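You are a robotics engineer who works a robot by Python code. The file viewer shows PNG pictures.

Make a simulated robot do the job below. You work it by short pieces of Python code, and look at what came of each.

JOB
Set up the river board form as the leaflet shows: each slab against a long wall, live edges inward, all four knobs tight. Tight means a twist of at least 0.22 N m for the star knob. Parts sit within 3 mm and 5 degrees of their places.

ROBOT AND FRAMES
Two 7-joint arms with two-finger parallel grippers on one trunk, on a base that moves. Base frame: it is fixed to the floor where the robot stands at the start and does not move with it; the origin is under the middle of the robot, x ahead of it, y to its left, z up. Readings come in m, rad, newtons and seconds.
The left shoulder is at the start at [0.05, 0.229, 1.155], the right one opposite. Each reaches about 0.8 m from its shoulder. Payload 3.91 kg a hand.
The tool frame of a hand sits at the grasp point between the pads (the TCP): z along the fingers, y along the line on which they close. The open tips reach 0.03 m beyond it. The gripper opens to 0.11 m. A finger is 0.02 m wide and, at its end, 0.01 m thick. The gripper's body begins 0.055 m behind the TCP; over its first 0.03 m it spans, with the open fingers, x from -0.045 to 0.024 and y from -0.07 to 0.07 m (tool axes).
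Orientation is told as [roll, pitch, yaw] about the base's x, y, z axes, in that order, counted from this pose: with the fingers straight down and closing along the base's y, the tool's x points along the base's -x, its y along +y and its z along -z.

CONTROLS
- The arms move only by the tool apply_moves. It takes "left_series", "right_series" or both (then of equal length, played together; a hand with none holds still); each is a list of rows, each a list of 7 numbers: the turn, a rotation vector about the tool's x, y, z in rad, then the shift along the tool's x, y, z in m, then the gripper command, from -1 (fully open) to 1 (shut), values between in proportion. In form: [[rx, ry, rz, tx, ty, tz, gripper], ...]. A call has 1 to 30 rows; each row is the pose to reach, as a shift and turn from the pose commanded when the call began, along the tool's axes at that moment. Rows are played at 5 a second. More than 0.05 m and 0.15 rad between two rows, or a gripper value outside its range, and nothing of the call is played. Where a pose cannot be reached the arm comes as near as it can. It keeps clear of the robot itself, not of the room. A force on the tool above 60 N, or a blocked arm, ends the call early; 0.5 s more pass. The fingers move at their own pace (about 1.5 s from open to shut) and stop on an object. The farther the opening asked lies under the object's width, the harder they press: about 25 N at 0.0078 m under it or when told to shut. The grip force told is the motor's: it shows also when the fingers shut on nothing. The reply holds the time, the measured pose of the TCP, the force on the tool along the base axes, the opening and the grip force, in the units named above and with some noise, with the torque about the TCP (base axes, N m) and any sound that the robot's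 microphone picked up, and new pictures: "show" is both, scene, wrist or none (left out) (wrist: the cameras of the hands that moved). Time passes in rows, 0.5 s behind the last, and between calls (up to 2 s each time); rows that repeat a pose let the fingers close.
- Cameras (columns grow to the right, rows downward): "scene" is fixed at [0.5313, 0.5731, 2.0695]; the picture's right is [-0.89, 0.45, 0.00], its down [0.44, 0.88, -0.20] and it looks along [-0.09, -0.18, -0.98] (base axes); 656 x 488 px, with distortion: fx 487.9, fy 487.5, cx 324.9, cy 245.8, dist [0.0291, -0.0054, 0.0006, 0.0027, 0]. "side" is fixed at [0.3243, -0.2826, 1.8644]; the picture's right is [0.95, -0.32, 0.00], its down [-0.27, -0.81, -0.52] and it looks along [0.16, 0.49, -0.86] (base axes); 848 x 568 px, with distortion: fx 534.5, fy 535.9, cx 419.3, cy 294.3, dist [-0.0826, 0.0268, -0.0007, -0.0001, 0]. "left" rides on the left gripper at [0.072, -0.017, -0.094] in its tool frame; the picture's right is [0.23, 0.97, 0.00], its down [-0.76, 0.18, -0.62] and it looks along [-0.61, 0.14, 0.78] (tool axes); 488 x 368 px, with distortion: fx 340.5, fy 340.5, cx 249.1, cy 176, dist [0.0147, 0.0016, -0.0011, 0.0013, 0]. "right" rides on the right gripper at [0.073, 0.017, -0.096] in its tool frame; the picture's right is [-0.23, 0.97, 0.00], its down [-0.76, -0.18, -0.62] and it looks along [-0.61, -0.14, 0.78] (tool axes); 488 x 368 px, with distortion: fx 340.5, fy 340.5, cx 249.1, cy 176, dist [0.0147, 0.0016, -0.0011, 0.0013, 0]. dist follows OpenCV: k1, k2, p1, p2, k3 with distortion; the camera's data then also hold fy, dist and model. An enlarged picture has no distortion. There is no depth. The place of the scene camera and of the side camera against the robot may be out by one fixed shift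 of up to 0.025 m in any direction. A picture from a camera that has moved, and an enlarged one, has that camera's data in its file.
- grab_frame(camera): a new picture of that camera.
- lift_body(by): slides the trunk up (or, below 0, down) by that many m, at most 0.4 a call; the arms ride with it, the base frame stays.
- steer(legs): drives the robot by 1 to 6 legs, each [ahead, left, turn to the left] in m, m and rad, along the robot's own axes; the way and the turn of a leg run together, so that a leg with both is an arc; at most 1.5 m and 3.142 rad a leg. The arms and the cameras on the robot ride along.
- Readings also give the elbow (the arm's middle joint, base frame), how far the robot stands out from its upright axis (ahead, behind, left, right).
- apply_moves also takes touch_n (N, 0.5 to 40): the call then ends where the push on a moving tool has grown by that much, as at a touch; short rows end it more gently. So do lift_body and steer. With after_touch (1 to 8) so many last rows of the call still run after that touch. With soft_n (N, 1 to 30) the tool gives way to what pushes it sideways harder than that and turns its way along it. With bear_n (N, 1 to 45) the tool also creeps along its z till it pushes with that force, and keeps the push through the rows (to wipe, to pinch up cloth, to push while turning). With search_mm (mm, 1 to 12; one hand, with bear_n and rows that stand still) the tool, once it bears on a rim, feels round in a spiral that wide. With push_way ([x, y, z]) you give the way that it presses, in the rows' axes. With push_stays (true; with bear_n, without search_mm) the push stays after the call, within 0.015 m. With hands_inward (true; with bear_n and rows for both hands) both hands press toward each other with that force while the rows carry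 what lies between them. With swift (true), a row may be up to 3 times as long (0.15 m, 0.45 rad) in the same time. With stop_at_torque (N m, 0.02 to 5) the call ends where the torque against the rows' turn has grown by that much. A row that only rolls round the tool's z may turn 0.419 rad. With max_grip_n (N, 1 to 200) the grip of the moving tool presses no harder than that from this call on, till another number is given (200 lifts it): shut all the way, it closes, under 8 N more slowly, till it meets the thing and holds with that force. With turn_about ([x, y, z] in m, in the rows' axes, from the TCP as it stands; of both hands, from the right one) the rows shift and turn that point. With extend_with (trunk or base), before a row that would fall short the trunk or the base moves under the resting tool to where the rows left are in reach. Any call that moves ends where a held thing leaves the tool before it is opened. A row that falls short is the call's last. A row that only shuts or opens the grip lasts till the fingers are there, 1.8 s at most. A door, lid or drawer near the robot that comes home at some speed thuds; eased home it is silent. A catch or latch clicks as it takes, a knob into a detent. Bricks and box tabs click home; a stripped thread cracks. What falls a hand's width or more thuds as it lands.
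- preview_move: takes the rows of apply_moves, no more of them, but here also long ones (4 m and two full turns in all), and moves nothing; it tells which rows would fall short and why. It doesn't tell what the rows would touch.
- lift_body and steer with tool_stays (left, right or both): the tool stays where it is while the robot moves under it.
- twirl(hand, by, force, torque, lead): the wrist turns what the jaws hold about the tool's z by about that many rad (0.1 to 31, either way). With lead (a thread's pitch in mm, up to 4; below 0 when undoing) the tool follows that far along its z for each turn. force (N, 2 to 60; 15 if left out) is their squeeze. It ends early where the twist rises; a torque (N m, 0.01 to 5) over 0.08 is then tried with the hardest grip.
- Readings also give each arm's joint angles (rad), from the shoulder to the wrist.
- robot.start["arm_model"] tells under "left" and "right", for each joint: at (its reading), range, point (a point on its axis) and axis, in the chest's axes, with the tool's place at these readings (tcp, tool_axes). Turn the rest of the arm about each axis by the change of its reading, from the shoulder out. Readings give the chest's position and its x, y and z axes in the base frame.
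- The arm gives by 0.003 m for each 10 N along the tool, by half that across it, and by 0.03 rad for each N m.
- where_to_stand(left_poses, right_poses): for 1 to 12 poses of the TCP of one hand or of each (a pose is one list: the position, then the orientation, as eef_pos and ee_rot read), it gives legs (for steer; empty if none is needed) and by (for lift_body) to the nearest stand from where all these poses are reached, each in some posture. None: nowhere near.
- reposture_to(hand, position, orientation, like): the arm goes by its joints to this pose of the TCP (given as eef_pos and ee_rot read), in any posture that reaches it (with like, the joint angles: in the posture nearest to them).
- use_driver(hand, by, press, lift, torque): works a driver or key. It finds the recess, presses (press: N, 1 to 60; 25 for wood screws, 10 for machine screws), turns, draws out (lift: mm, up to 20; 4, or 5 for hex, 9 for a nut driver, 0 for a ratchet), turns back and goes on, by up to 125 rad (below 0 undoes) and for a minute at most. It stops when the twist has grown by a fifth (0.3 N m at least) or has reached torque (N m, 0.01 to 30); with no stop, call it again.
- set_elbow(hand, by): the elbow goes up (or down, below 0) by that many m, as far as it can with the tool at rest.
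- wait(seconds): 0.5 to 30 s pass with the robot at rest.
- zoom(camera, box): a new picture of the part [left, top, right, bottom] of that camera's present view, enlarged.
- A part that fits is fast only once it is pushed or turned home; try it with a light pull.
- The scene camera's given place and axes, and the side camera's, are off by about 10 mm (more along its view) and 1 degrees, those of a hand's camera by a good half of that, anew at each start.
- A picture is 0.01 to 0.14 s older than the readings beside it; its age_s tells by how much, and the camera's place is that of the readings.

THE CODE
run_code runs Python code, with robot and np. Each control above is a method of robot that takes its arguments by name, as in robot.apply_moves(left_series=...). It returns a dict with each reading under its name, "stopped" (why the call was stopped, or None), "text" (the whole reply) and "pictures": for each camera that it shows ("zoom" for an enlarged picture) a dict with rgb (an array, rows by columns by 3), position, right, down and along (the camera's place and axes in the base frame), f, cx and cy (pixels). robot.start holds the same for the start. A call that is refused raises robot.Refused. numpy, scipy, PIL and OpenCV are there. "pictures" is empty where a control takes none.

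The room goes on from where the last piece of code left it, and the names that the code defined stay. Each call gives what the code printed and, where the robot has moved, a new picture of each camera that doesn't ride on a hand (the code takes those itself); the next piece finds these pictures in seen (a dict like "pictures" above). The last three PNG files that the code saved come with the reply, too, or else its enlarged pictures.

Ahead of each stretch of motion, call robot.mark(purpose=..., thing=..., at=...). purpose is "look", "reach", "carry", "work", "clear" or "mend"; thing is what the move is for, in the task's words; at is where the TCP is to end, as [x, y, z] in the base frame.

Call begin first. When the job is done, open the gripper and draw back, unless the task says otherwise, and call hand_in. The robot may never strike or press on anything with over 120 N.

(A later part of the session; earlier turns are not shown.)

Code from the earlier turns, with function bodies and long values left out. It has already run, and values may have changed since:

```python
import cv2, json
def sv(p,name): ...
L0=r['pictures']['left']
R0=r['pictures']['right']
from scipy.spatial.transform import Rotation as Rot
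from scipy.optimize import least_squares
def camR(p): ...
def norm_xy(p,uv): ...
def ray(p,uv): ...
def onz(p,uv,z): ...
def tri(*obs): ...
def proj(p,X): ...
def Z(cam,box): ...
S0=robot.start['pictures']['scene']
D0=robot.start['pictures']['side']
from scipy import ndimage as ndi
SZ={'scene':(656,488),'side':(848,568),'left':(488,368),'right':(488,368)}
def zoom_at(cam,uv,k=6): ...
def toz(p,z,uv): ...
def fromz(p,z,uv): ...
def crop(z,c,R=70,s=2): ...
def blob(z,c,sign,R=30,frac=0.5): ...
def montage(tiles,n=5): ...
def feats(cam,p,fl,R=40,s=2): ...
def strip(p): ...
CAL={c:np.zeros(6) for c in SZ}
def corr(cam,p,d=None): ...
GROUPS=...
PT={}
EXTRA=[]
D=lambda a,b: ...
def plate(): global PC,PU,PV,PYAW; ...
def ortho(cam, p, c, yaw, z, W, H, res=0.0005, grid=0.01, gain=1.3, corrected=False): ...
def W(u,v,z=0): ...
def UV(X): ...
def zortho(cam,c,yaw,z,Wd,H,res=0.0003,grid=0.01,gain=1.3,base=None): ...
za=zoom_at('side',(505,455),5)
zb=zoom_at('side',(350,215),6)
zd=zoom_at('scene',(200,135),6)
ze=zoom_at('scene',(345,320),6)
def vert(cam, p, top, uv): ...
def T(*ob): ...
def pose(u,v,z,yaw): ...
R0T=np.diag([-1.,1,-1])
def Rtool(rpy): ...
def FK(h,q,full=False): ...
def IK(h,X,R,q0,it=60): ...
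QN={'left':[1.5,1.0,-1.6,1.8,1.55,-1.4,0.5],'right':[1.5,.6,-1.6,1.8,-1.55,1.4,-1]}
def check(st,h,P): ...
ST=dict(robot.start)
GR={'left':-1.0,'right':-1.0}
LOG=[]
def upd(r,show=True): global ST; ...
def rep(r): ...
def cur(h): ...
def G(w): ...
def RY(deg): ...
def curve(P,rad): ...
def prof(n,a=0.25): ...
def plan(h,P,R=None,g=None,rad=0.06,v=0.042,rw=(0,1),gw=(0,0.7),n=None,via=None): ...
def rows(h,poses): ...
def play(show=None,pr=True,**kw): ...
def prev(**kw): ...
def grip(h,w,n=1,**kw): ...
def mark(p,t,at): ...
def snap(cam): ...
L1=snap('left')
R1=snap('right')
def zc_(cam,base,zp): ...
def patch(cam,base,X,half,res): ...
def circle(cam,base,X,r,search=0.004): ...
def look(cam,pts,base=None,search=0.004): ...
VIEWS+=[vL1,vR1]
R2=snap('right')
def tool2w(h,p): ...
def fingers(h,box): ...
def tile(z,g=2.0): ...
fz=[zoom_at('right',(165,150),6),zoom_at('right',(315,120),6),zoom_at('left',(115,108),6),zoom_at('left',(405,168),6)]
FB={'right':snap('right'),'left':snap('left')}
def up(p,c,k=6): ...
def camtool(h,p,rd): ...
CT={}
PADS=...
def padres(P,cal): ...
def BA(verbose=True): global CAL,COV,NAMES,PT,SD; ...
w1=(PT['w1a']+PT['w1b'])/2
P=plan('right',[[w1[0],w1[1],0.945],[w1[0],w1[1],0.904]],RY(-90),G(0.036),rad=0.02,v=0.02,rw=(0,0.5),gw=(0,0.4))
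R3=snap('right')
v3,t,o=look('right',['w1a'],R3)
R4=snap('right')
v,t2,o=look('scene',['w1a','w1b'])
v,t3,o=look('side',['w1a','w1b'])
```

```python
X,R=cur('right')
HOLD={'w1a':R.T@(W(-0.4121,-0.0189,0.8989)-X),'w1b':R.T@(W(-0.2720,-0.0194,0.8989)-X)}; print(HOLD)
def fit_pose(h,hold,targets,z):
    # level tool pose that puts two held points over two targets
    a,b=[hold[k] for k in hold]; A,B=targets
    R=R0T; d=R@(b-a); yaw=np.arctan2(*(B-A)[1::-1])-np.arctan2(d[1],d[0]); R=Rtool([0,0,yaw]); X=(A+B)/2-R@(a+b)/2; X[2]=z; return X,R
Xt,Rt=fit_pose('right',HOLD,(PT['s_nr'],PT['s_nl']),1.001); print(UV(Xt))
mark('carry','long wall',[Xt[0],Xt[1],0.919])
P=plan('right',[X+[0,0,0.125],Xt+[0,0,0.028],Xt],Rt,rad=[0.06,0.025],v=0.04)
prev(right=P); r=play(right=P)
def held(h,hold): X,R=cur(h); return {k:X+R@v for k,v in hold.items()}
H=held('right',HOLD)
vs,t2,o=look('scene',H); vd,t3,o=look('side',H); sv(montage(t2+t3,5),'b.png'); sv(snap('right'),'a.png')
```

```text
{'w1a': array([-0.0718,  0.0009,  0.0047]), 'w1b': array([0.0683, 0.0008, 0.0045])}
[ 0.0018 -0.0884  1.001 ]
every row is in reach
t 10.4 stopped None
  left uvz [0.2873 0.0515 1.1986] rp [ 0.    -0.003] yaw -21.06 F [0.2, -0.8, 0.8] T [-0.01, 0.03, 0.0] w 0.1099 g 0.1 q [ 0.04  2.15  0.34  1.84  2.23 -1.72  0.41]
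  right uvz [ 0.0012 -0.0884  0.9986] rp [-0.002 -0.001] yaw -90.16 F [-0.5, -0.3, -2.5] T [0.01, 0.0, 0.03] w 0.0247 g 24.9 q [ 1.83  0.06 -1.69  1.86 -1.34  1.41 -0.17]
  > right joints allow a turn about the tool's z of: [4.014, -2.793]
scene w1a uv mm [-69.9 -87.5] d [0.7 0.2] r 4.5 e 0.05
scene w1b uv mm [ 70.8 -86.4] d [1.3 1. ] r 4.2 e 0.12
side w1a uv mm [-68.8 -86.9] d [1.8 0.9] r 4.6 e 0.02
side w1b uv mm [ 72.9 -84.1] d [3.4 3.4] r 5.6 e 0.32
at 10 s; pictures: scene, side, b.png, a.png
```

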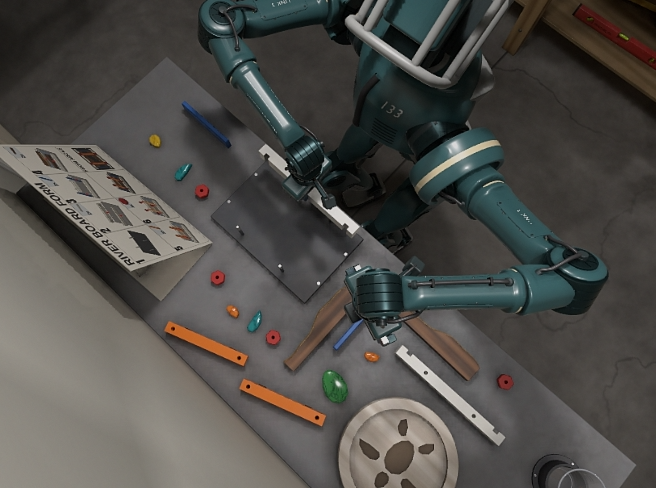

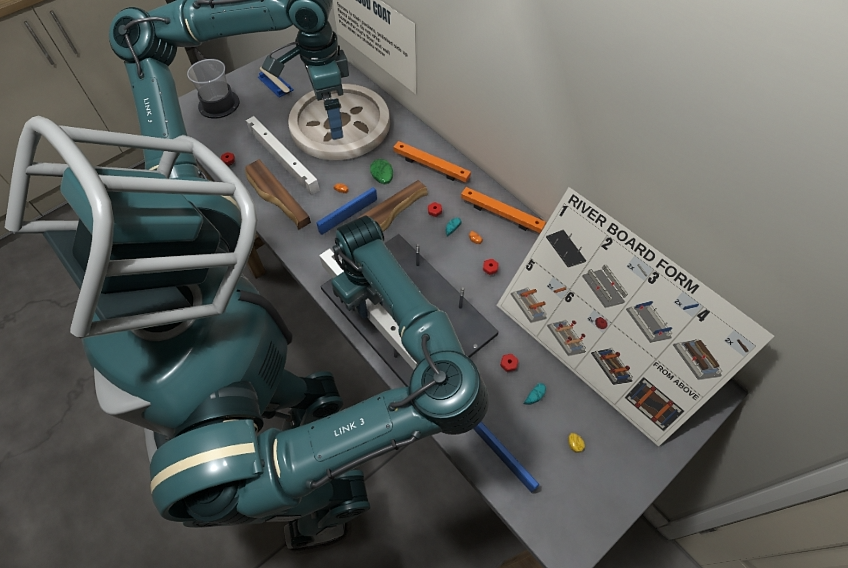

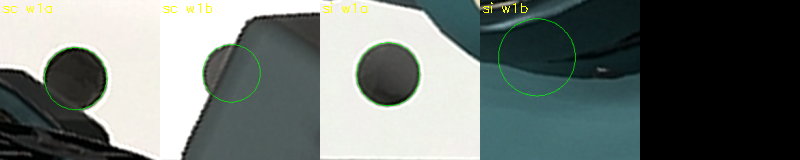

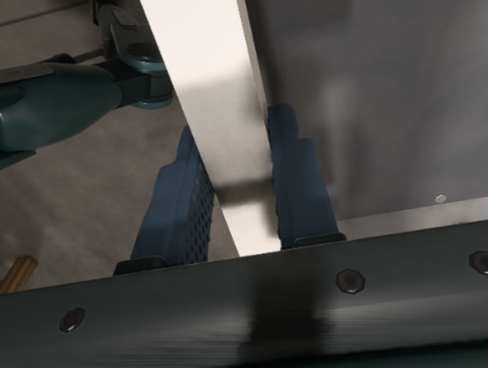

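```python
def tri2(k,*vs):
    X,e=tri(*[(corr(c,p),f[k]) for c,p,f in vs]); print(k,'uvz mm',np.round(UV(X)*1000,1),e); return X
Xa=tri2('w1a',vs,vd)
def edge(cam,A,B,half=0.003,n=None,base=None,sign=0):
    """find a straight edge near the level segment A-B; gives two fitted points (at A and B) and the scatter"""
    base=base or snap(cam);A=np.array(A,float);B=np.array(B,float);L=np.linalg.norm(B-A);t=(B-A)/L;nr=np.cross([0,0,1],t);nr/=np.linalg.norm(nr)
    q=corr(cam,base);uv=proj(q,[A+half*nr,A-half*nr,B+half*nr,B-half*nr]);Wd,H=SZ[cam]
    k=min(6,Wd/(np.ptp(uv[:,0])+8),H/(np.ptp(uv[:,1])+8));zq=zc_(cam,base,zoom_at(cam,(uv.min(0)+uv.max(0))/2,max(k,1.01)))
    n=n or max(8,int(L/0.001));ss=np.linspace(0,L,n);oo=np.arange(-half,half+1e-9,0.00005)
    Pp=A+ss[:,None,None]*t+oo[None,:,None]*nr;uv=proj(zq,Pp.reshape(-1,3)).reshape(n,-1,2).astype(np.float32)
    im=cv2.remap(zq['rgb'].astype(np.float32),uv[...,0],uv[...,1],cv2.INTER_CUBIC);g=ndi.gaussian_filter1d(im,3,axis=1,order=1)
    g=np.linalg.norm(g,axis=2) if sign==0 else np.maximum(sign*g.sum(2),0)
    g[:,:4]=0;g[:,-4:]=0;e=[]
    for row in g:
        i=row.argmax();lo,hi=max(i-8,0),i+9;w=np.maximum(row[lo:hi]-0.6*row[i],0)+1e-12;e.append((w*oo[lo:hi]).sum()/w.sum())
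    e=np.array(e);s=least_squares(lambda x:x[0]+(x[1]-x[0])*ss/L-e,[np.median(e)]*2,loss='cauchy',f_scale=0.0001,x_scale=0.001)
    A2,B2=A+s.x[0]*nr,B+s.x[1]*nr
    print(cam,'edge',np.round(UV(A2)*1000,1),np.round(UV(B2)*1000,1),'scatter %.2f'%(np.median(np.abs(s.fun))*1000))
    return A2,B2
zt=Xa[2]
sv(zortho('scene',W(0,-0.0875),PYAW,zt,0.34,0.08,0.00025),'a.png')
for a,b in((-0.145,-0.08),(0.085,0.145)): edge('scene',W(a,-0.1,zt),W(b,-0.1,zt))
edge('scene',W(0.1515,-0.097,zt),W(0.1515,-0.078,zt));edge('scene',W(-0.1505,-0.097,zt),W(-0.1505,-0.078,zt))
```

```text
w1a uvz mm [-69.4 -87.3 995.3] [0.0, 0.0]
scene edge [-145.  -100.2  995.3] [-80.  -99.8 995.3] scatter 0.01
scene edge [ 85.  -98.8 995.3] [145.  -98.4 995.3] scatter 0.01
scene edge [150.7 -97.  995.3] [150.6 -78.  995.3] scatter 0.01
scene edge [-149.2  -97.   995.3] [-149.3  -78.   995.3] scatter 0.01
at 10 s; pictures: a.png
```

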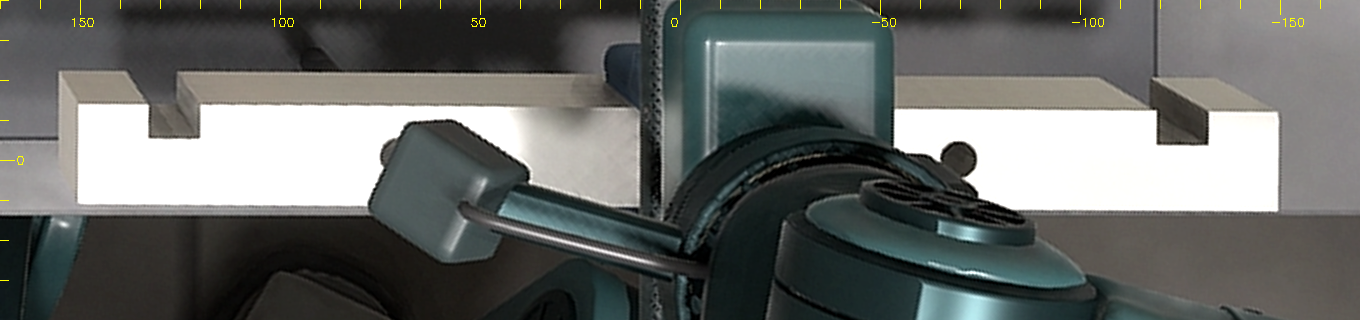

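```python
def rel(h,steps,g=None):
    """steps: (du,dv,dz,dyaw_deg[,opening]) from the present pose, in the plate's axes"""
    X,R=cur(h); out=[]
    for s in steps:
        out.append((X+s[0]*PU+s[1]*PV+[0,0,s[2]],Rot.from_euler('z',np.radians(s[3])).as_matrix()@R,G(s[4]) if len(s)>4 else GR[h]))
    return out
def down(du,dv,dz,dyaw,step=0.005,first=0.002):
    n=int(np.ceil((abs(dz)-first)/step)); return [(du,dv,z,dyaw) for z in np.linspace(-first,dz,n+1)]
r=play(right=rel('right',down(-0.0007,-0.0007,-0.0845,0.35)),touch_n=8)
H=held('right',HOLD); vs,t2,o=look('scene',H); vd,t3,o=look('side',H); sv(montage(t2+t3,5),'b.png')
```

```text
t 14.3 stopped None
  left uvz [0.2874 0.0512 1.1987] rp [ 0.    -0.003] yaw -21.06 F [0.1, 0.6, -0.7] T [0.0, 0.02, 0.02] w 0.1099 g 0.0 q [ 0.04  2.15  0.34  1.84  2.23 -1.72  0.41]
  right uvz [ 0.0012 -0.087   0.9199] rp [-0.002  0.   ] yaw -89.70 F [0.1, 0.0, 4.3] T [-0.08, 0.06, 0.0] w 0.0247 g 25.3 q [ 1.7   0.03 -1.83  1.86 -1.51  1.29 -0.15]
  > right joints allow a turn about the tool's z of: [3.142, -2.793]
scene w1a uv mm [-70.4 -86.5] d [ 0.2 -0.8] r 4.4 e 0.16
scene w1b uv mm [ 67.1 -82.1] d [-2.4  4.4] r 4.9 e 0.26
side w1a uv mm [-70.4 -87.2] d [ 0.2 -1.5] r 4.8 e 0.06
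side w1b uv mm [ 70.7 -85.6] d [1.2 0.9] r 4.2 e 0.20
at 14 s; pictures: scene, side, b.png
```

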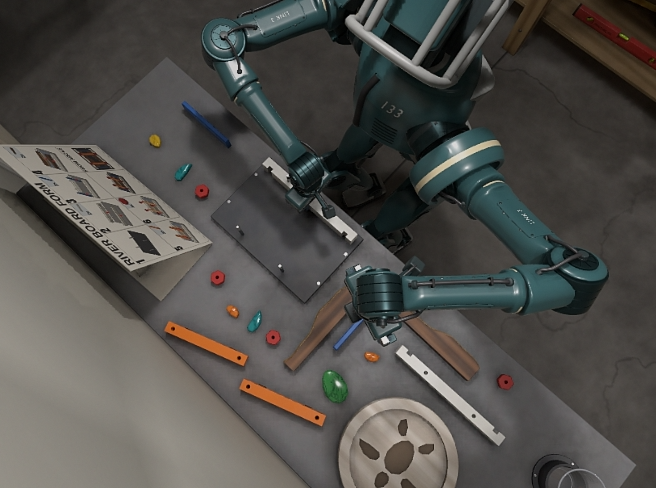

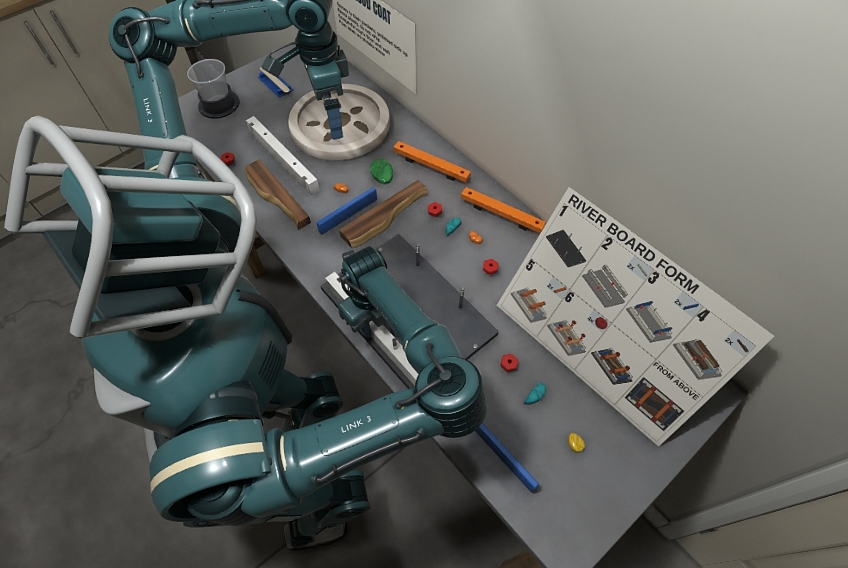

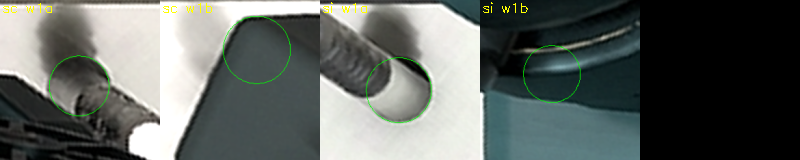

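```python
X,R=cur('right')
mark('clear','long wall',X+[0,0,0.08])
r=grip('right',0.04)
d1=W(-0.35,-0.0607,0.97)
mark('reach','end dam',d1)
P=plan('right',[X+[0,0,0.105],d1+[0,0,0.05],d1],RY(-90),G(0.036),rad=[0.04,0.05],gw=(0.4,0.8))
r=play(right=P)
w2=(PT['w2a']+PT['w2b'])/2; Xl=np.array([w2[0],w2[1],0.985]); ch=np.array(ST['chest position'])
ql,e,m=IK('left',Xl-ch,RY(-90),QN['left']); print(ql,e)
q0=np.array(ST['left_joint angles'])
for s in np.linspace(0,1,9):
    x,Rr,p,_=FK('left',q0+(ql-q0)*s,True); print(UV(x+ch),Rr[:,2],UV(p[3]+ch))
sv(snap('right'),'a.png')
```

```text
t 15.3 stopped None
  left uvz [0.2873 0.0514 1.1985] rp [ 0.    -0.003] yaw -21.06 F [0.1, 0.5, 0.1] T [0.02, -0.02, 0.02] w 0.1099 g 0.0 q [ 0.04  2.15  0.34  1.84  2.23 -1.72  0.41]
  right uvz [ 0.0011 -0.0866  0.92  ] rp [-0.002  0.001] yaw -89.70 F [0.5, -0.3, -0.6] T [0.01, -0.02, 0.0] w 0.0399 g 0.1 q [ 1.7   0.03 -1.83  1.86 -1.51  1.29 -0.15]
  > right joints allow a turn about the tool's z of: [3.142, -2.793]
t 18.6 stopped None
  left uvz [0.2874 0.0514 1.1985] rp [ 0.    -0.003] yaw -21.06 F [0.5, 1.0, 0.4] T [0.0, -0.02, 0.01] w 0.1099 g 0.1 q [ 0.04  2.15  0.33  1.84  2.23 -1.72  0.41]
  right uvz [-0.3513 -0.0627  0.9667] rp [0.004 0.001] yaw -90.10 F [0.5, 1.3, -0.4] T [0.0, 0.03, -0.01] w 0.0365 g 0.1 q [ 1.73  0.93 -1.78  1.79 -1.49  1.47 -1.09]
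  > right joints allow a turn about the tool's z of: [4.014, -1.92]
[ 1.0811  2.0029 -1.2458  1.6788  1.7564 -1.4268 -1.5076] 3.599749649324478e-16
[0.2873 0.0503 1.1983] [ 0.0006  0.0012 -1.    ] [ 0.4831 -0.1706  1.3312]
[0.3286 0.0624 1.1868] [ 0.0296  0.0109 -0.9995] [ 0.4954 -0.1882  1.3237]
[0.3707 0.0696 1.1712] [ 0.0499  0.019  -0.9986] [ 0.5071 -0.2044  1.3134]
[0.4118 0.0721 1.1508] [ 0.0614  0.0244 -0.9978] [ 0.5178 -0.2189  1.3007]
[0.4502 0.0705 1.1256] [ 0.0641  0.0263 -0.9976] [ 0.5275 -0.2317  1.286 ]
[0.4846 0.0655 1.0956] [ 0.0586  0.0244 -0.998 ] [ 0.536  -0.2423  1.2695]
[0.5138 0.0579 1.0616] [ 0.0455  0.0188 -0.9988] [ 0.5432 -0.2507  1.2518]
[0.5371 0.0483 1.0244] [ 0.0257  0.0102 -0.9996] [ 0.549  -0.2568  1.2333]
[0.5544 0.0376 0.985 ] [-0. -0. -1.] [ 0.5535 -0.2605  1.2144]
at 19 s; pictures: scene, side, a.png
```

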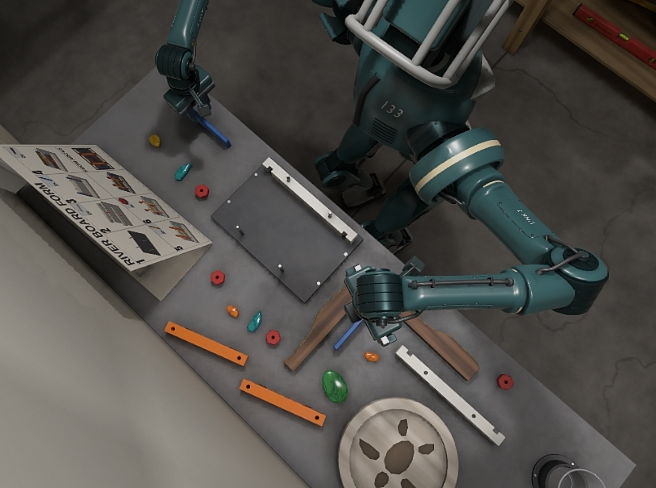

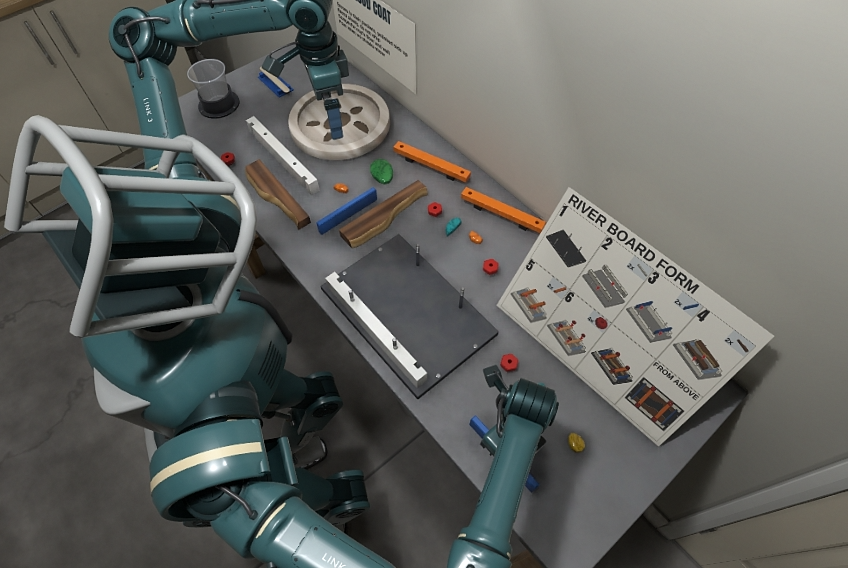

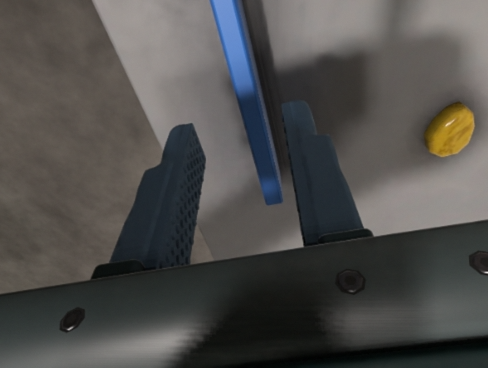

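```python
mark('reach','long wall',[w2[0],w2[1],0.904])
r=upd(robot.reposture_to(hand='left',position=[float(x) for x in Xl],orientation=[0,0,float(PYAW-np.pi/2)],like=[float(x) for x in ql]))
L2=snap('left'); sv(L2,'a.png')
v,t,o=look('left',['w2a','w2b','kD'],L2); sv(montage(t,5),'b.png')
```

```text
t 21.8 stopped None
  left uvz [0.5544 0.0392 0.9855] rp [ 0.001 -0.005] yaw -89.81 F [0.7, -0.5, 0.6] T [0.0, -0.01, 0.01] w 0.1099 g 0.0 q [ 1.05  2.01 -1.23  1.68  1.78 -1.41 -1.51]
  right uvz [-0.3514 -0.0628  0.9664] rp [0.004 0.001] yaw -90.10 F [-0.4, 0.2, 0.0] T [0.03, 0.01, 0.02] w 0.0365 g 0.0 q [ 1.75  0.93 -1.8   1.79 -1.48  1.46 -1.09]
left w2a uv mm [483.9  38.1] d [-0.5  0.2] r 4.6 e 0.02
w2b out of view
kD out of view
at 22 s; pictures: scene, side, a.png, b.png
```

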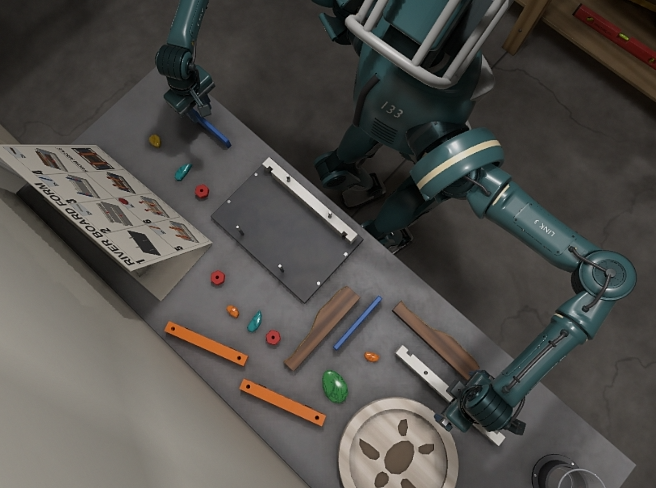

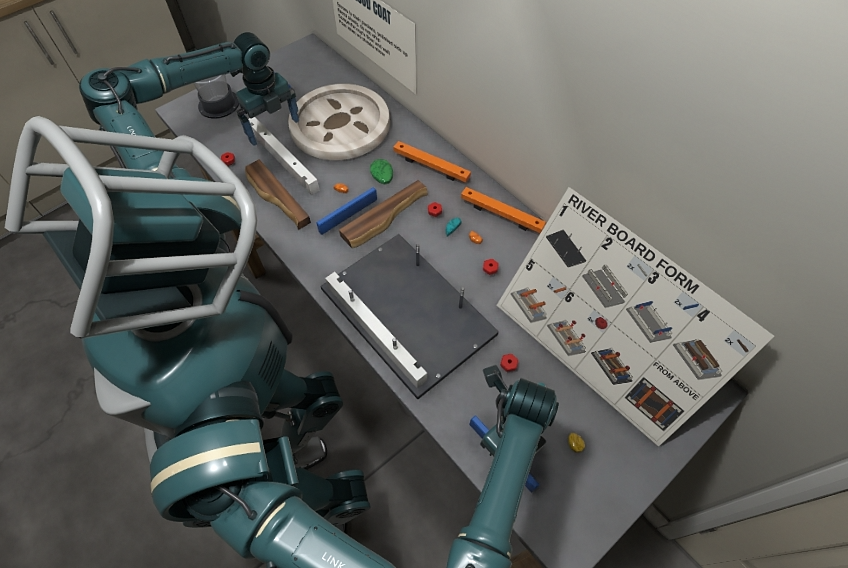

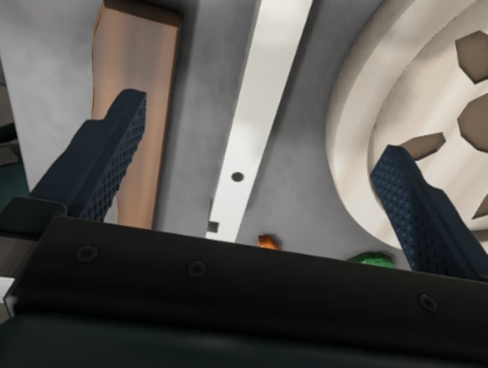

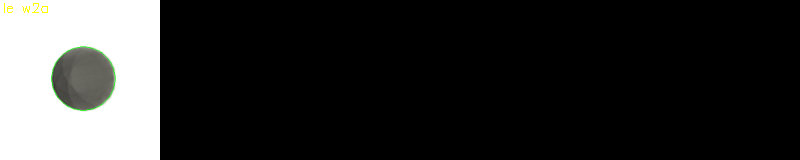

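```python
VIEWS.append(v)
w2=(PT['w2a']+PT['w2b'])/2; yw=np.degrees(np.arctan2(*(PT['w2b']-PT['w2a'])[1::-1])-PYAW)-180; print(yw)
P=plan('left',[[w2[0],w2[1],0.95],[w2[0],w2[1],0.904]],RY(yw),G(0.04),rad=0.02,n=11,rw=(0,0.5),gw=(0,0.3))
r=play(left=P); r=grip('left',None)
sv(snap('left'),'a.png')
vs,t2,o=look('scene',['w2a','w2b']); vd,t3,o=look('side',['w2a','w2b']); sv(montage(t2+t3,5),'b.png')
```

```text
-89.7878141805862
t 24.2 stopped None
  left uvz [0.5554 0.0361 0.9042] rp [-0.003  0.002] yaw -89.70 F [0.1, 0.2, -0.7] T [-0.02, -0.01, 0.01] w 0.0402 g 0.0 q [ 1.    1.95 -1.43  1.67  1.74 -1.17 -1.5 ]
  right uvz [-0.3515 -0.0627  0.9664] rp [0.004 0.001] yaw -90.10 F [-0.3, -0.1, -0.6] T [0.0, 0.02, 0.01] w 0.0365 g 0.0 q [ 1.75  0.93 -1.8   1.79 -1.48  1.46 -1.09]
  > left joints allow a turn about the tool's z of: [1.396, -4.538]
t 25.0 stopped None
  left uvz [0.5552 0.036  0.9041] rp [0.002 0.008] yaw -89.81 F [1.2, -0.8, 0.4] T [0.0, 0.02, 0.04] w 0.0248 g 25.0 q [ 1.    1.95 -1.43  1.68  1.74 -1.16 -1.49]
  right uvz [-0.3515 -0.0627  0.9663] rp [0.004 0.001] yaw -90.10 F [-0.2, -0.7, 0.9] T [-0.02, 0.01, 0.01] w 0.0365 g 0.1 q [ 1.75  0.93 -1.8   1.79 -1.48  1.46 -1.09]
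  > left joints allow a turn about the tool's z of: [1.396, -4.538]
scene w2a uv mm [484.4  36.3] d [ 0.1 -1.6] r 4.6 e 0.03
scene w2b uv mm [620.5  40.7] d [-3.8  3.4] r 4.4 e 0.27
side w2a uv mm [484.4  36.3] d [-0.  -1.6] r 4.6 e 0.03
side w2b uv mm [622.7  39.5] d [-1.7  2.1] r 3.9 e 0.27
at 25 s; pictures: scene, side, a.png, b.png
```

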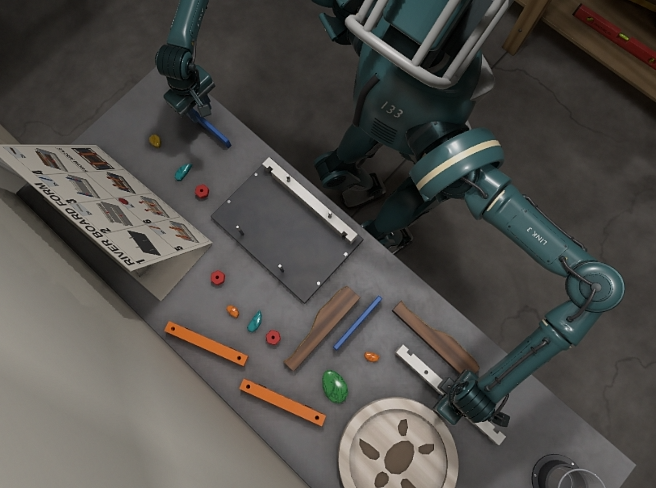

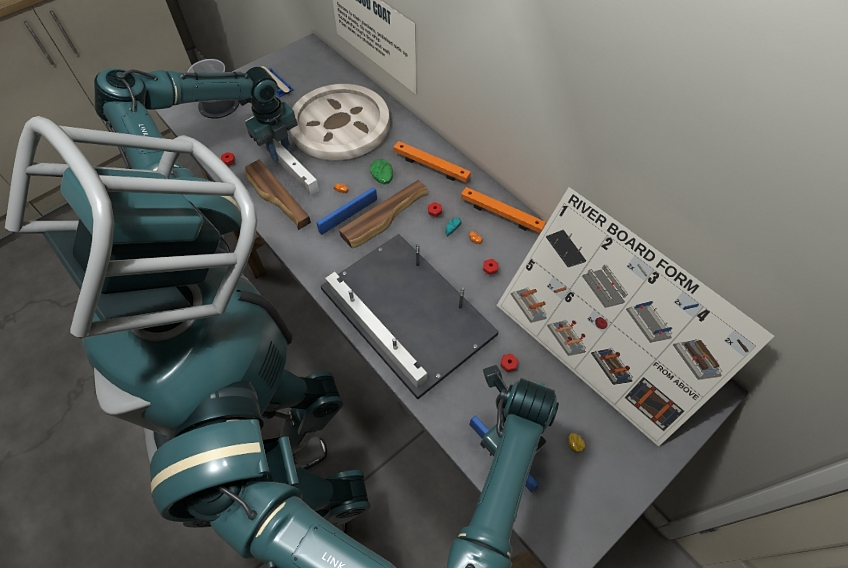

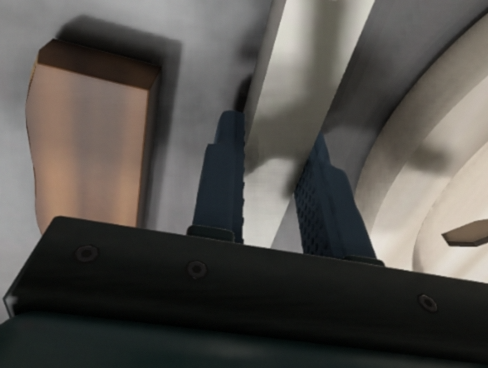

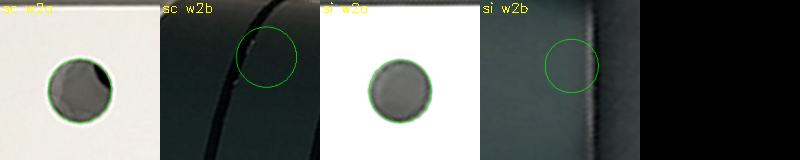

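```python
X,R=cur('left')
HL={'w2a':R.T@(W(0.4844,0.0363,0.8989)-X),'w2b':R.T@(W(0.6244,0.0359,0.8989)-X)}; print(HL)
Xt,Rt=fit_pose('left',HL,(PT['s_fr'],PT['s_fl']),1.003); Rt=Rot.from_rotvec(0.004*PV).as_matrix()@Rt; print(UV(Xt))
mark('carry','long wall',[Xt[0],Xt[1],0.92])
P=plan('left',[X+[0,0,0.128],Xt+[0,0,0.028],Xt],Rt,rad=[0.07,0.025],v=0.042)
prev(left=P); r=play(left=P)
H=held('left',HL)
vs,t2,o=look('scene',H); vd,t3,o=look('side',H); sv(montage(t2+t3,5),'b.png')
sv(zortho('scene',W(0,0.0875),PYAW,H['w2a'][2],0.34,0.08,0.00025),'a.png')
```

```text
{'w2a': array([-0.0708,  0.    ,  0.0046]), 'w2b': array([0.0691, 0.0001, 0.0058])}
[0.0008 0.0875 1.003 ]
every row is in reach
t 29.4 stopped None
  left uvz [-0.0003  0.0863  1.0021] rp [-0.004  0.004] yaw -89.93 F [-0.1, -0.8, -2.2] T [0.03, 0.01, 0.0] w 0.0248 g 24.8 q [ 1.51  0.57 -1.37  1.67  1.54 -1.75 -0.11]
  right uvz [-0.3514 -0.0625  0.9663] rp [ 0.004 -0.001] yaw -90.10 F [-0.1, 0.3, 1.0] T [-0.03, -0.01, -0.02] w 0.0365 g 0.0 q [ 1.75  0.93 -1.8   1.79 -1.48  1.46 -1.09]
  > left joints allow a turn about the tool's z of: [2.793, -3.142]
scene w2a uv mm [-72.5  86.7] d [-1.3  0.3] r 4.0 e 0.26
scene w2b uv mm [69.4 85.1] d [ 0.6 -1.1] r 5.8 e 0.25
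side w2a uv mm [-69.9  87.7] d [1.3 1.3] r 4.6 e 0.02
side w2b uv mm [65.3 85.5] d [-3.6 -0.8] r 4.0 e 0.13
at 29 s; pictures: scene, side, b.png, a.png
```

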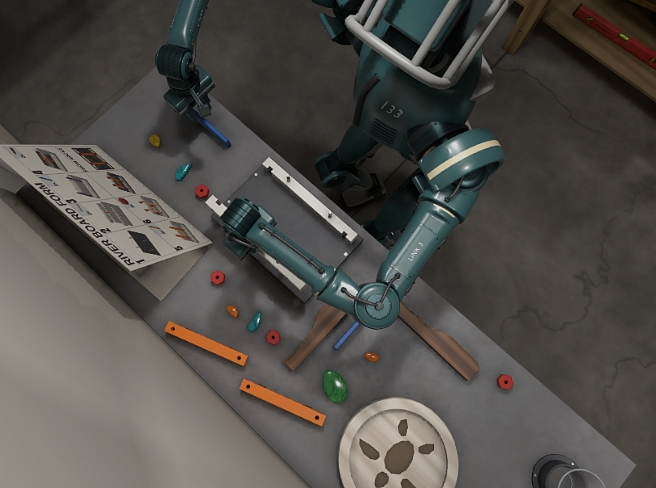

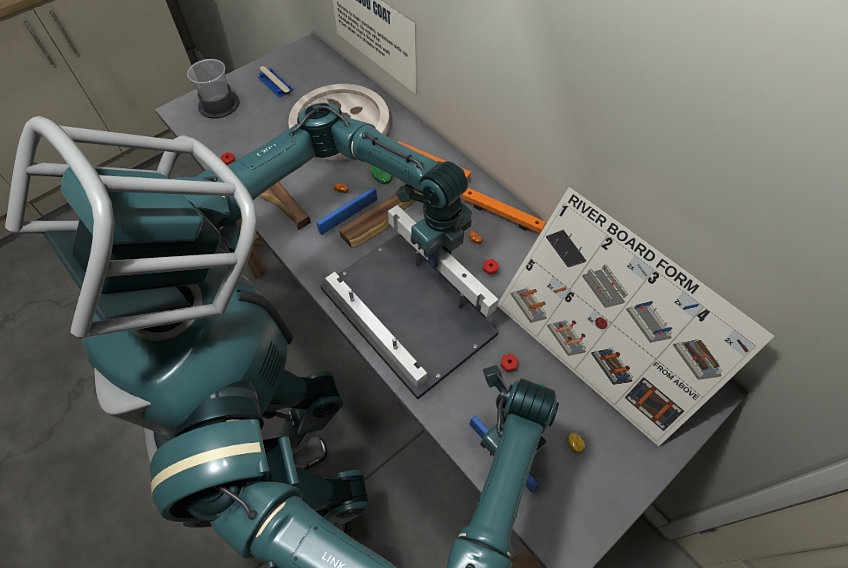

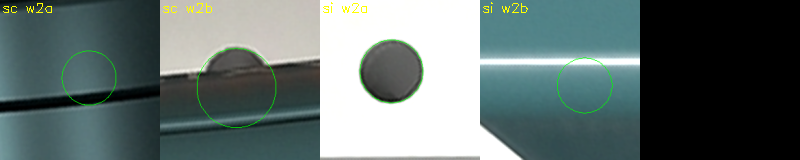

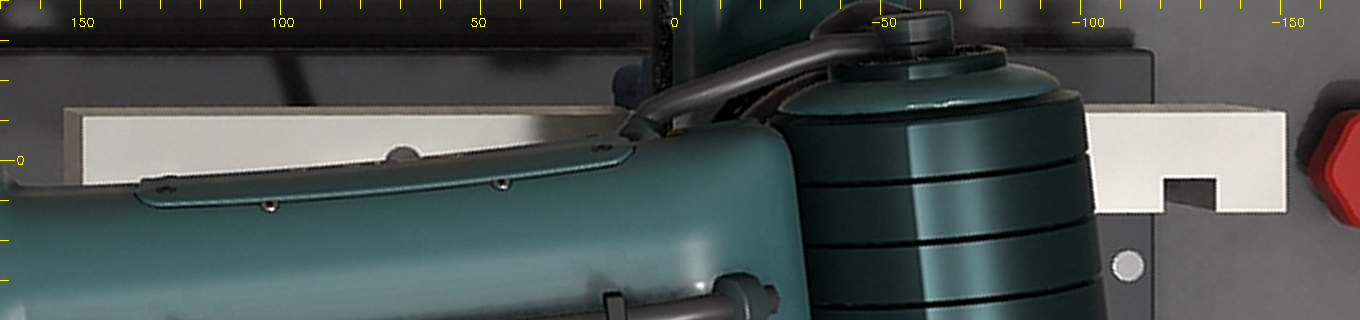

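```python
zt=H['w2a'][2]; print(zt)
for z in (zt,zt+0.0015):
    edge('scene',W(-0.148,0.0995,z),W(-0.106,0.0995,z),0.0015,sign=-1 );edge('scene',W(0.05,0.099,z),W(0.145,0.099,z),0.0015,sign=-1)
    edge('scene',W(-0.148,0.0745,z),W(-0.136,0.0745,z),0.002)
    edge('scene',W(-0.151,0.078,z),W(-0.151,0.097,z),0.002);edge('scene',W(0.149,0.083,z),W(0.149,0.097,z),0.002)
    edge('side',W(-0.145,0.0995,z),W(-0.06,0.0995,z),0.003);edge('side',W(-0.15,0.078,z),W(-0.15,0.097,z),0.003)
```

```text
0.9971831459692201
scene edge [-148.   100.1  997.2] [-106.   100.   997.2] scatter 0.05
scene edge [ 50.   99.4 997.2] [145.   99.1 997.2] scatter 1.03
scene edge [-148.    74.7  997.2] [-136.    74.7  997.2] scatter 0.00
scene edge [-151.1   78.   997.2] [-151.    97.   997.2] scatter 0.00
scene edge [149.6  83.  997.2] [149.6  97.  997.2] scatter 0.01
side edge [-145.   100.6  997.2] [-60.  100.1 997.2] scatter 0.01
side edge [-149.8   78.   997.2] [-149.8   97.   997.2] scatter 0.00
scene edge [-148.   100.2  998.7] [-106.   100.1  998.7] scatter 0.04
scene edge [ 50.   99.5 998.7] [145.   99.1 998.7] scatter 0.03
scene edge [-148.    74.8  998.7] [-136.    74.8  998.7] scatter 0.00
scene edge [-150.5   78.   998.7] [-150.4   97.   998.7] scatter 0.00
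scene edge [149.7  83.  998.7] [149.8  97.  998.7] scatter 0.01
side edge [-145.    99.9  998.7] [-60.   99.3 998.7] scatter 0.01
side edge [-150.4   78.   998.7] [-150.3   97.   998.7] scatter 0.01
at 29 s; pictures: 226_zoom.png, 228_zoom.png, 230_zoom.png
```

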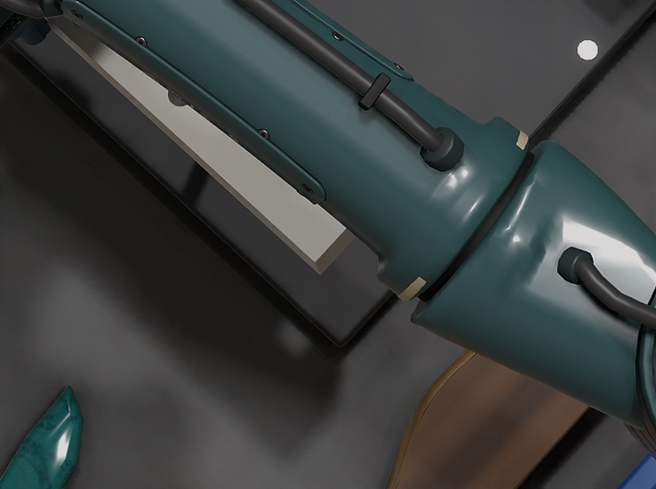

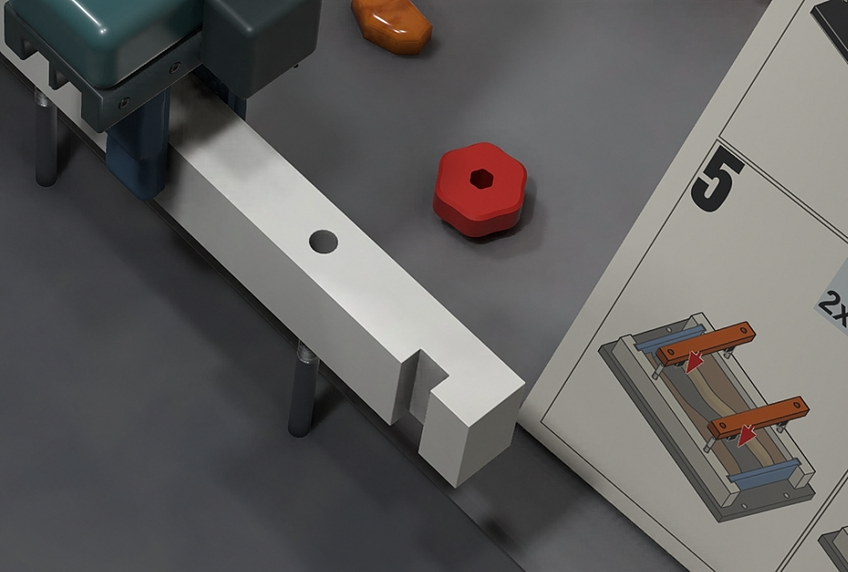

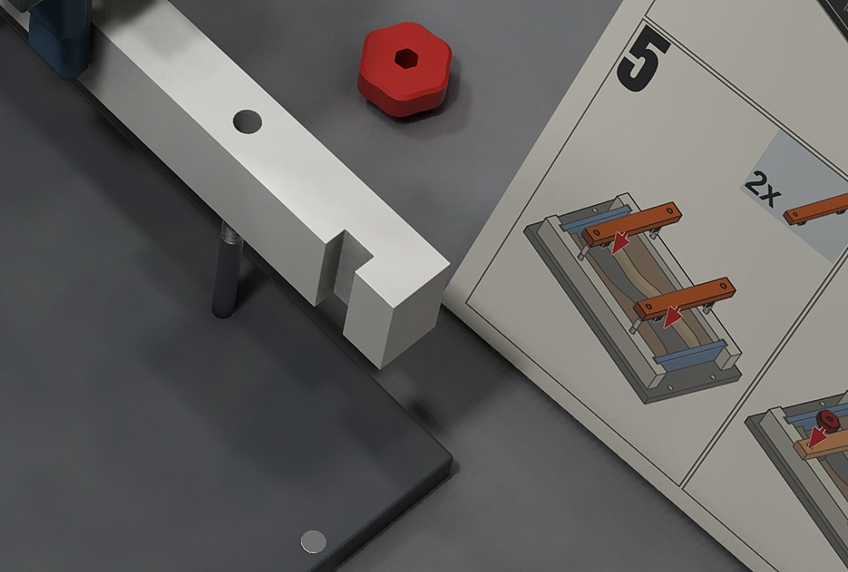

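```python
r=play(left=rel('left',down(0.0003,0.0004,-0.0865,-0.2)),touch_n=8)
sv(zoom_at('side',(440,280),4),'a.png')
```

```text
t 33.3 stopped None
  left uvz [0.0005 0.0862 0.9189] rp [-0.001  0.008] yaw -89.99 F [2.2, 0.4, 3.8] T [0.26, 0.15, 0.12] w 0.0248 g 24.8 q [ 1.39  0.58 -1.46  1.67  1.42 -1.6  -0.12]
  right uvz [-0.3514 -0.0626  0.9665] rp [ 0.004 -0.001] yaw -90.10 F [-0.8, 0.3, -0.2] T [-0.02, 0.0, 0.06] w 0.0365 g 0.0 q [ 1.76  0.93 -1.8   1.79 -1.48  1.47 -1.1 ]
  > left joints allow a turn about the tool's z of: [2.793, -3.142]
at 33 s; pictures: scene, side, a.png
```

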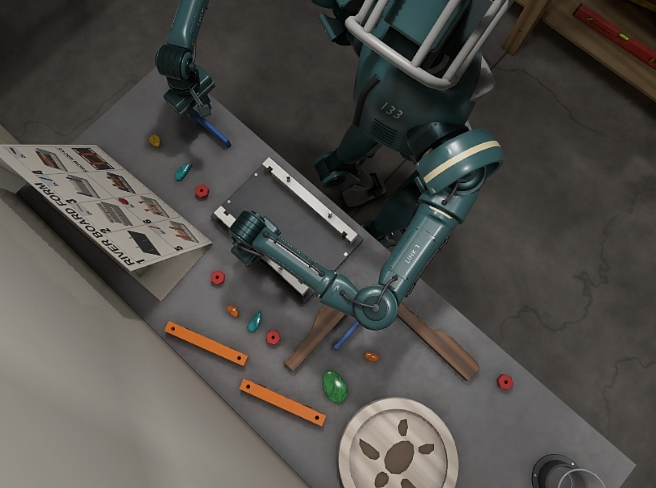

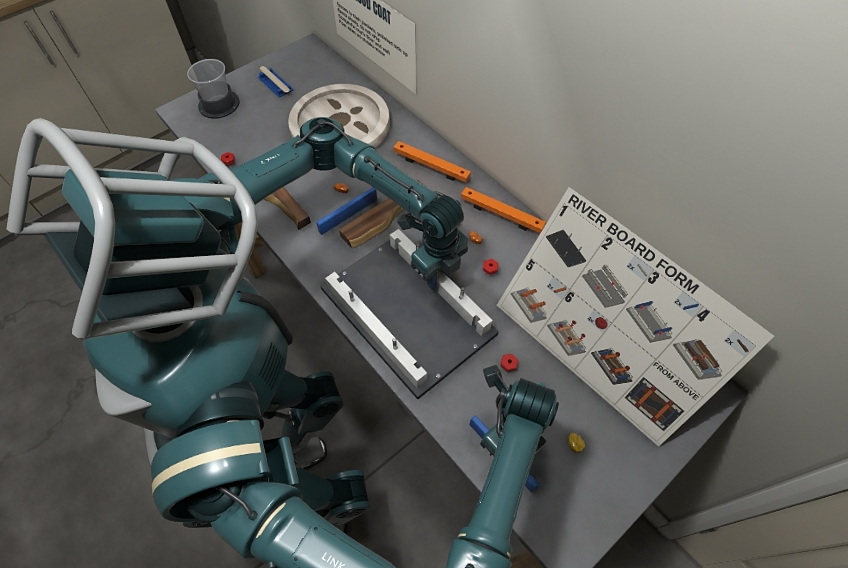

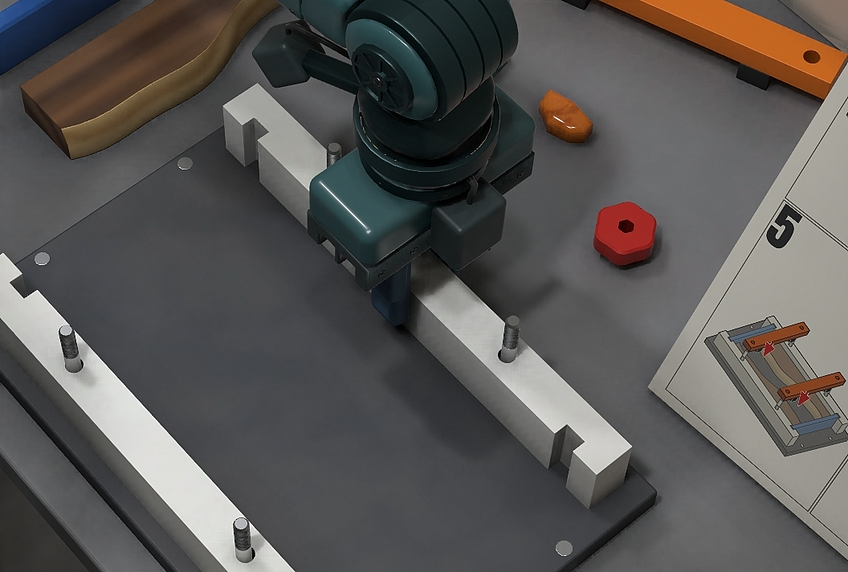

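```python
for nm,a,b in[('dam1',('side',za,(578,436)),('scene',zd,(229,50))),('dam1',('side',za,(265,97)),('scene',zd,(489,281))),('dam2',('side',zb,(236,335)),('scene',ze,(538,109))),('dam2',('side',zb,(572,130)),('scene',ze,(267,414))),('slab1',('side',zb,(362,378)),('scene',ze,(418,109)))]:
    X,e=T(a,b); print(nm,UV(X),e)
im1=zortho('side',W(-0.35,-0.0607),PYAW,0.8975,0.2,0.05,0.0002,0.005); im2=zortho('right',W(-0.35,-0.0607),PYAW,0.8975,0.2,0.05,0.0002,0.005); im3=zortho('scene',W(-0.35,-0.0607),PYAW,0.8975,0.2,0.05,0.0002,0.005)
im4=ortho('scene',ze,W(0.2925,0.058),PYAW+np.pi/2,0.8975,0.2,0.05,0.0002,0.005)
sv(np.vstack([im1,im2,im3,im4]),'a.png')
```

```text
dam1 [-0.4308 -0.0609  0.8972] [0.0005, 0.0005]
dam1 [-0.2683 -0.0611  0.8955] [0.0004, 0.0004]
dam2 [ 0.2922 -0.0233  0.8989] [0.0, 0.0]
dam2 [0.2925 0.1398 0.8973] [0.0, 0.0]
slab1 [0.2559 0.0073 0.8823] [0.0001, 0.0001]
at 33 s; pictures: a.png
```

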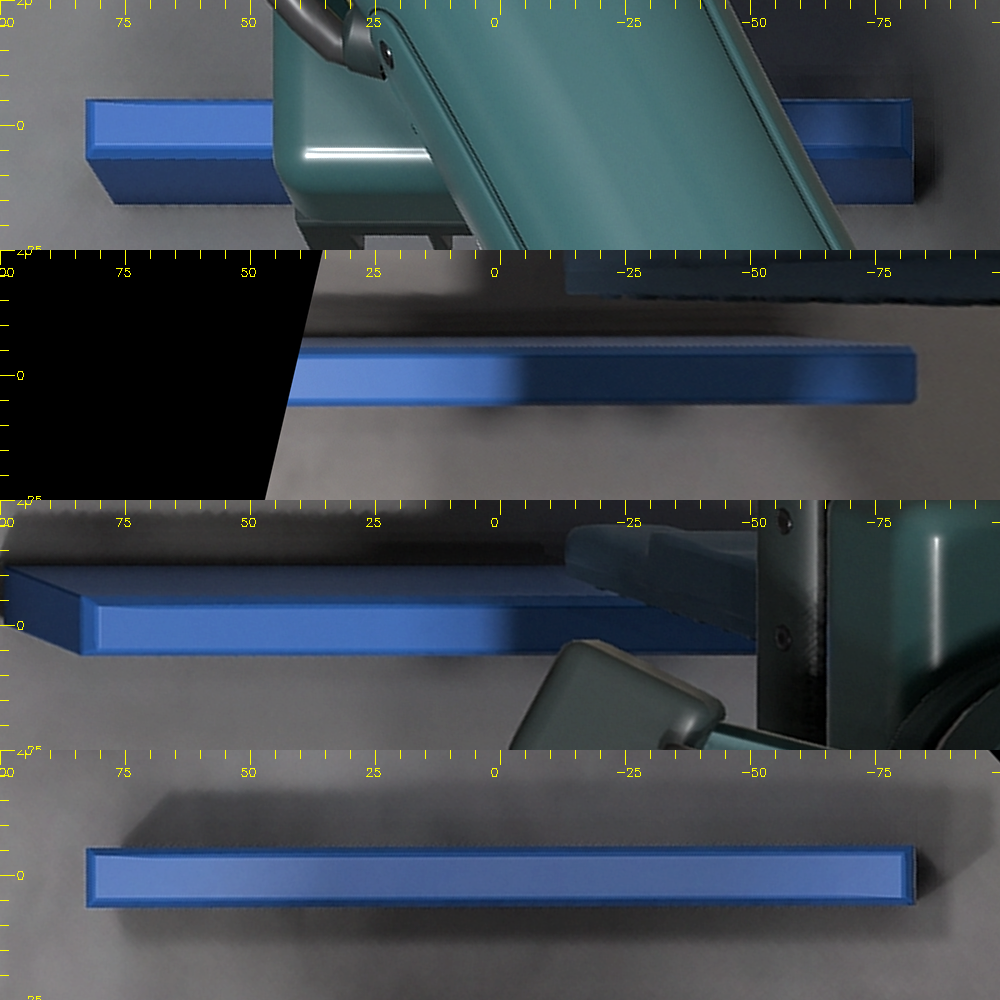

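```python
X,R=cur('left')
mark('clear','long wall',X+[0,0,0.08])
r=grip('left',0.04)
d1=W(-0.3498,-0.0611,0.905); d2=W(0.292,0.0582,0.905)
mark('reach','end dam',d1)
PLp=plan('left',[X+[0,0,0.105],d2+[0,0,0.115],d2+[0,0,0.05]],RY(-180),G(0.03),rad=[0.04,0.05],rw=(0.2,0.95),gw=(0.4,0.8),via=-1)
PRp=plan('right',[d1+[0,0,0.03],d1],RY(-90),G(0.03),rad=0.02,n=8,rw=(0,0.5))
Xr,Rr=cur('right'); PRp=[(Xr,Rr,GR['right'])]*(len(PLp)-8)+PRp
prev(left=PLp,right=PRp)
r=play(left=PLp,right=PRp); r=grip('right',None)
sv(np.hstack([snap('left')['rgb'],snap('right')['rgb']]),'a.png')
im1=zortho('side',W(-0.35,-0.0607),PYAW,0.8975,0.2,0.05,0.0002,0.005)
im2=zortho('scene',W(0,0),PYAW,0.915,0.34,0.23,0.0003,0.01)
sv(im1,'b.png');sv(im2,'c.png')
```

```text
t 34.3 stopped None
  left uvz [0.0004 0.0862 0.919 ] rp [-0.001  0.008] yaw -89.99 F [0.2, 0.1, 0.3] T [0.02, -0.02, 0.0] w 0.04 g 0.1 q [ 1.39  0.58 -1.46  1.67  1.42 -1.6  -0.12]
  right uvz [-0.3514 -0.0626  0.9664] rp [ 0.004 -0.001] yaw -90.10 F [-0.4, 0.4, -1.1] T [-0.01, -0.02, 0.0] w 0.0365 g 0.1 q [ 1.76  0.93 -1.8   1.79 -1.48  1.47 -1.1 ]
  > left joints allow a turn about the tool's z of: [2.793, -3.142]
every row is in reach
t 38.6 stopped None
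  left uvz [0.294  0.0608 0.9505] rp [ 0.007 -0.007] yaw 179.89 F [1.1, -0.4, 0.5] T [0.01, 0.04, 0.02] w 0.0306 g 0.1 q [ 1.27  1.53 -1.31  2.1   1.55 -1.54 -2.21]
  right uvz [-0.3481 -0.0611  0.9046] rp [-0.005 -0.003] yaw -90.04 F [0.4, -0.3, 0.2] T [0.0, 0.0, -0.03] w 0.0303 g 0.0 q [ 1.64  0.9  -1.84  1.76 -1.57  1.35 -1.08]
  > left joints allow a turn about the tool's z of: [0.698, -5.061]
  > right joints allow a turn about the tool's z of: [4.014, -1.92]
t 39.3 stopped None
  left uvz [0.2939 0.0608 0.9504] rp [ 0.006 -0.005] yaw 179.83 F [-0.2, -0.4, -0.7] T [0.0, 0.01, -0.01] w 0.0306 g 0.0 q [ 1.27  1.53 -1.31  2.1   1.55 -1.54 -2.2 ]
  right uvz [-0.3481 -0.0611  0.9047] rp [-0.005 -0.003] yaw -90.04 F [-1.0, 0.6, 0.0] T [0.01, 0.0, -0.02] w 0.0111 g 25.3 q [ 1.64  0.9  -1.84  1.76 -1.57  1.35 -1.08]
  > right joints allow a turn about the tool's z of: [4.014, -1.92]
at 39 s; pictures: scene, side, a.png, b.png, c.png
```

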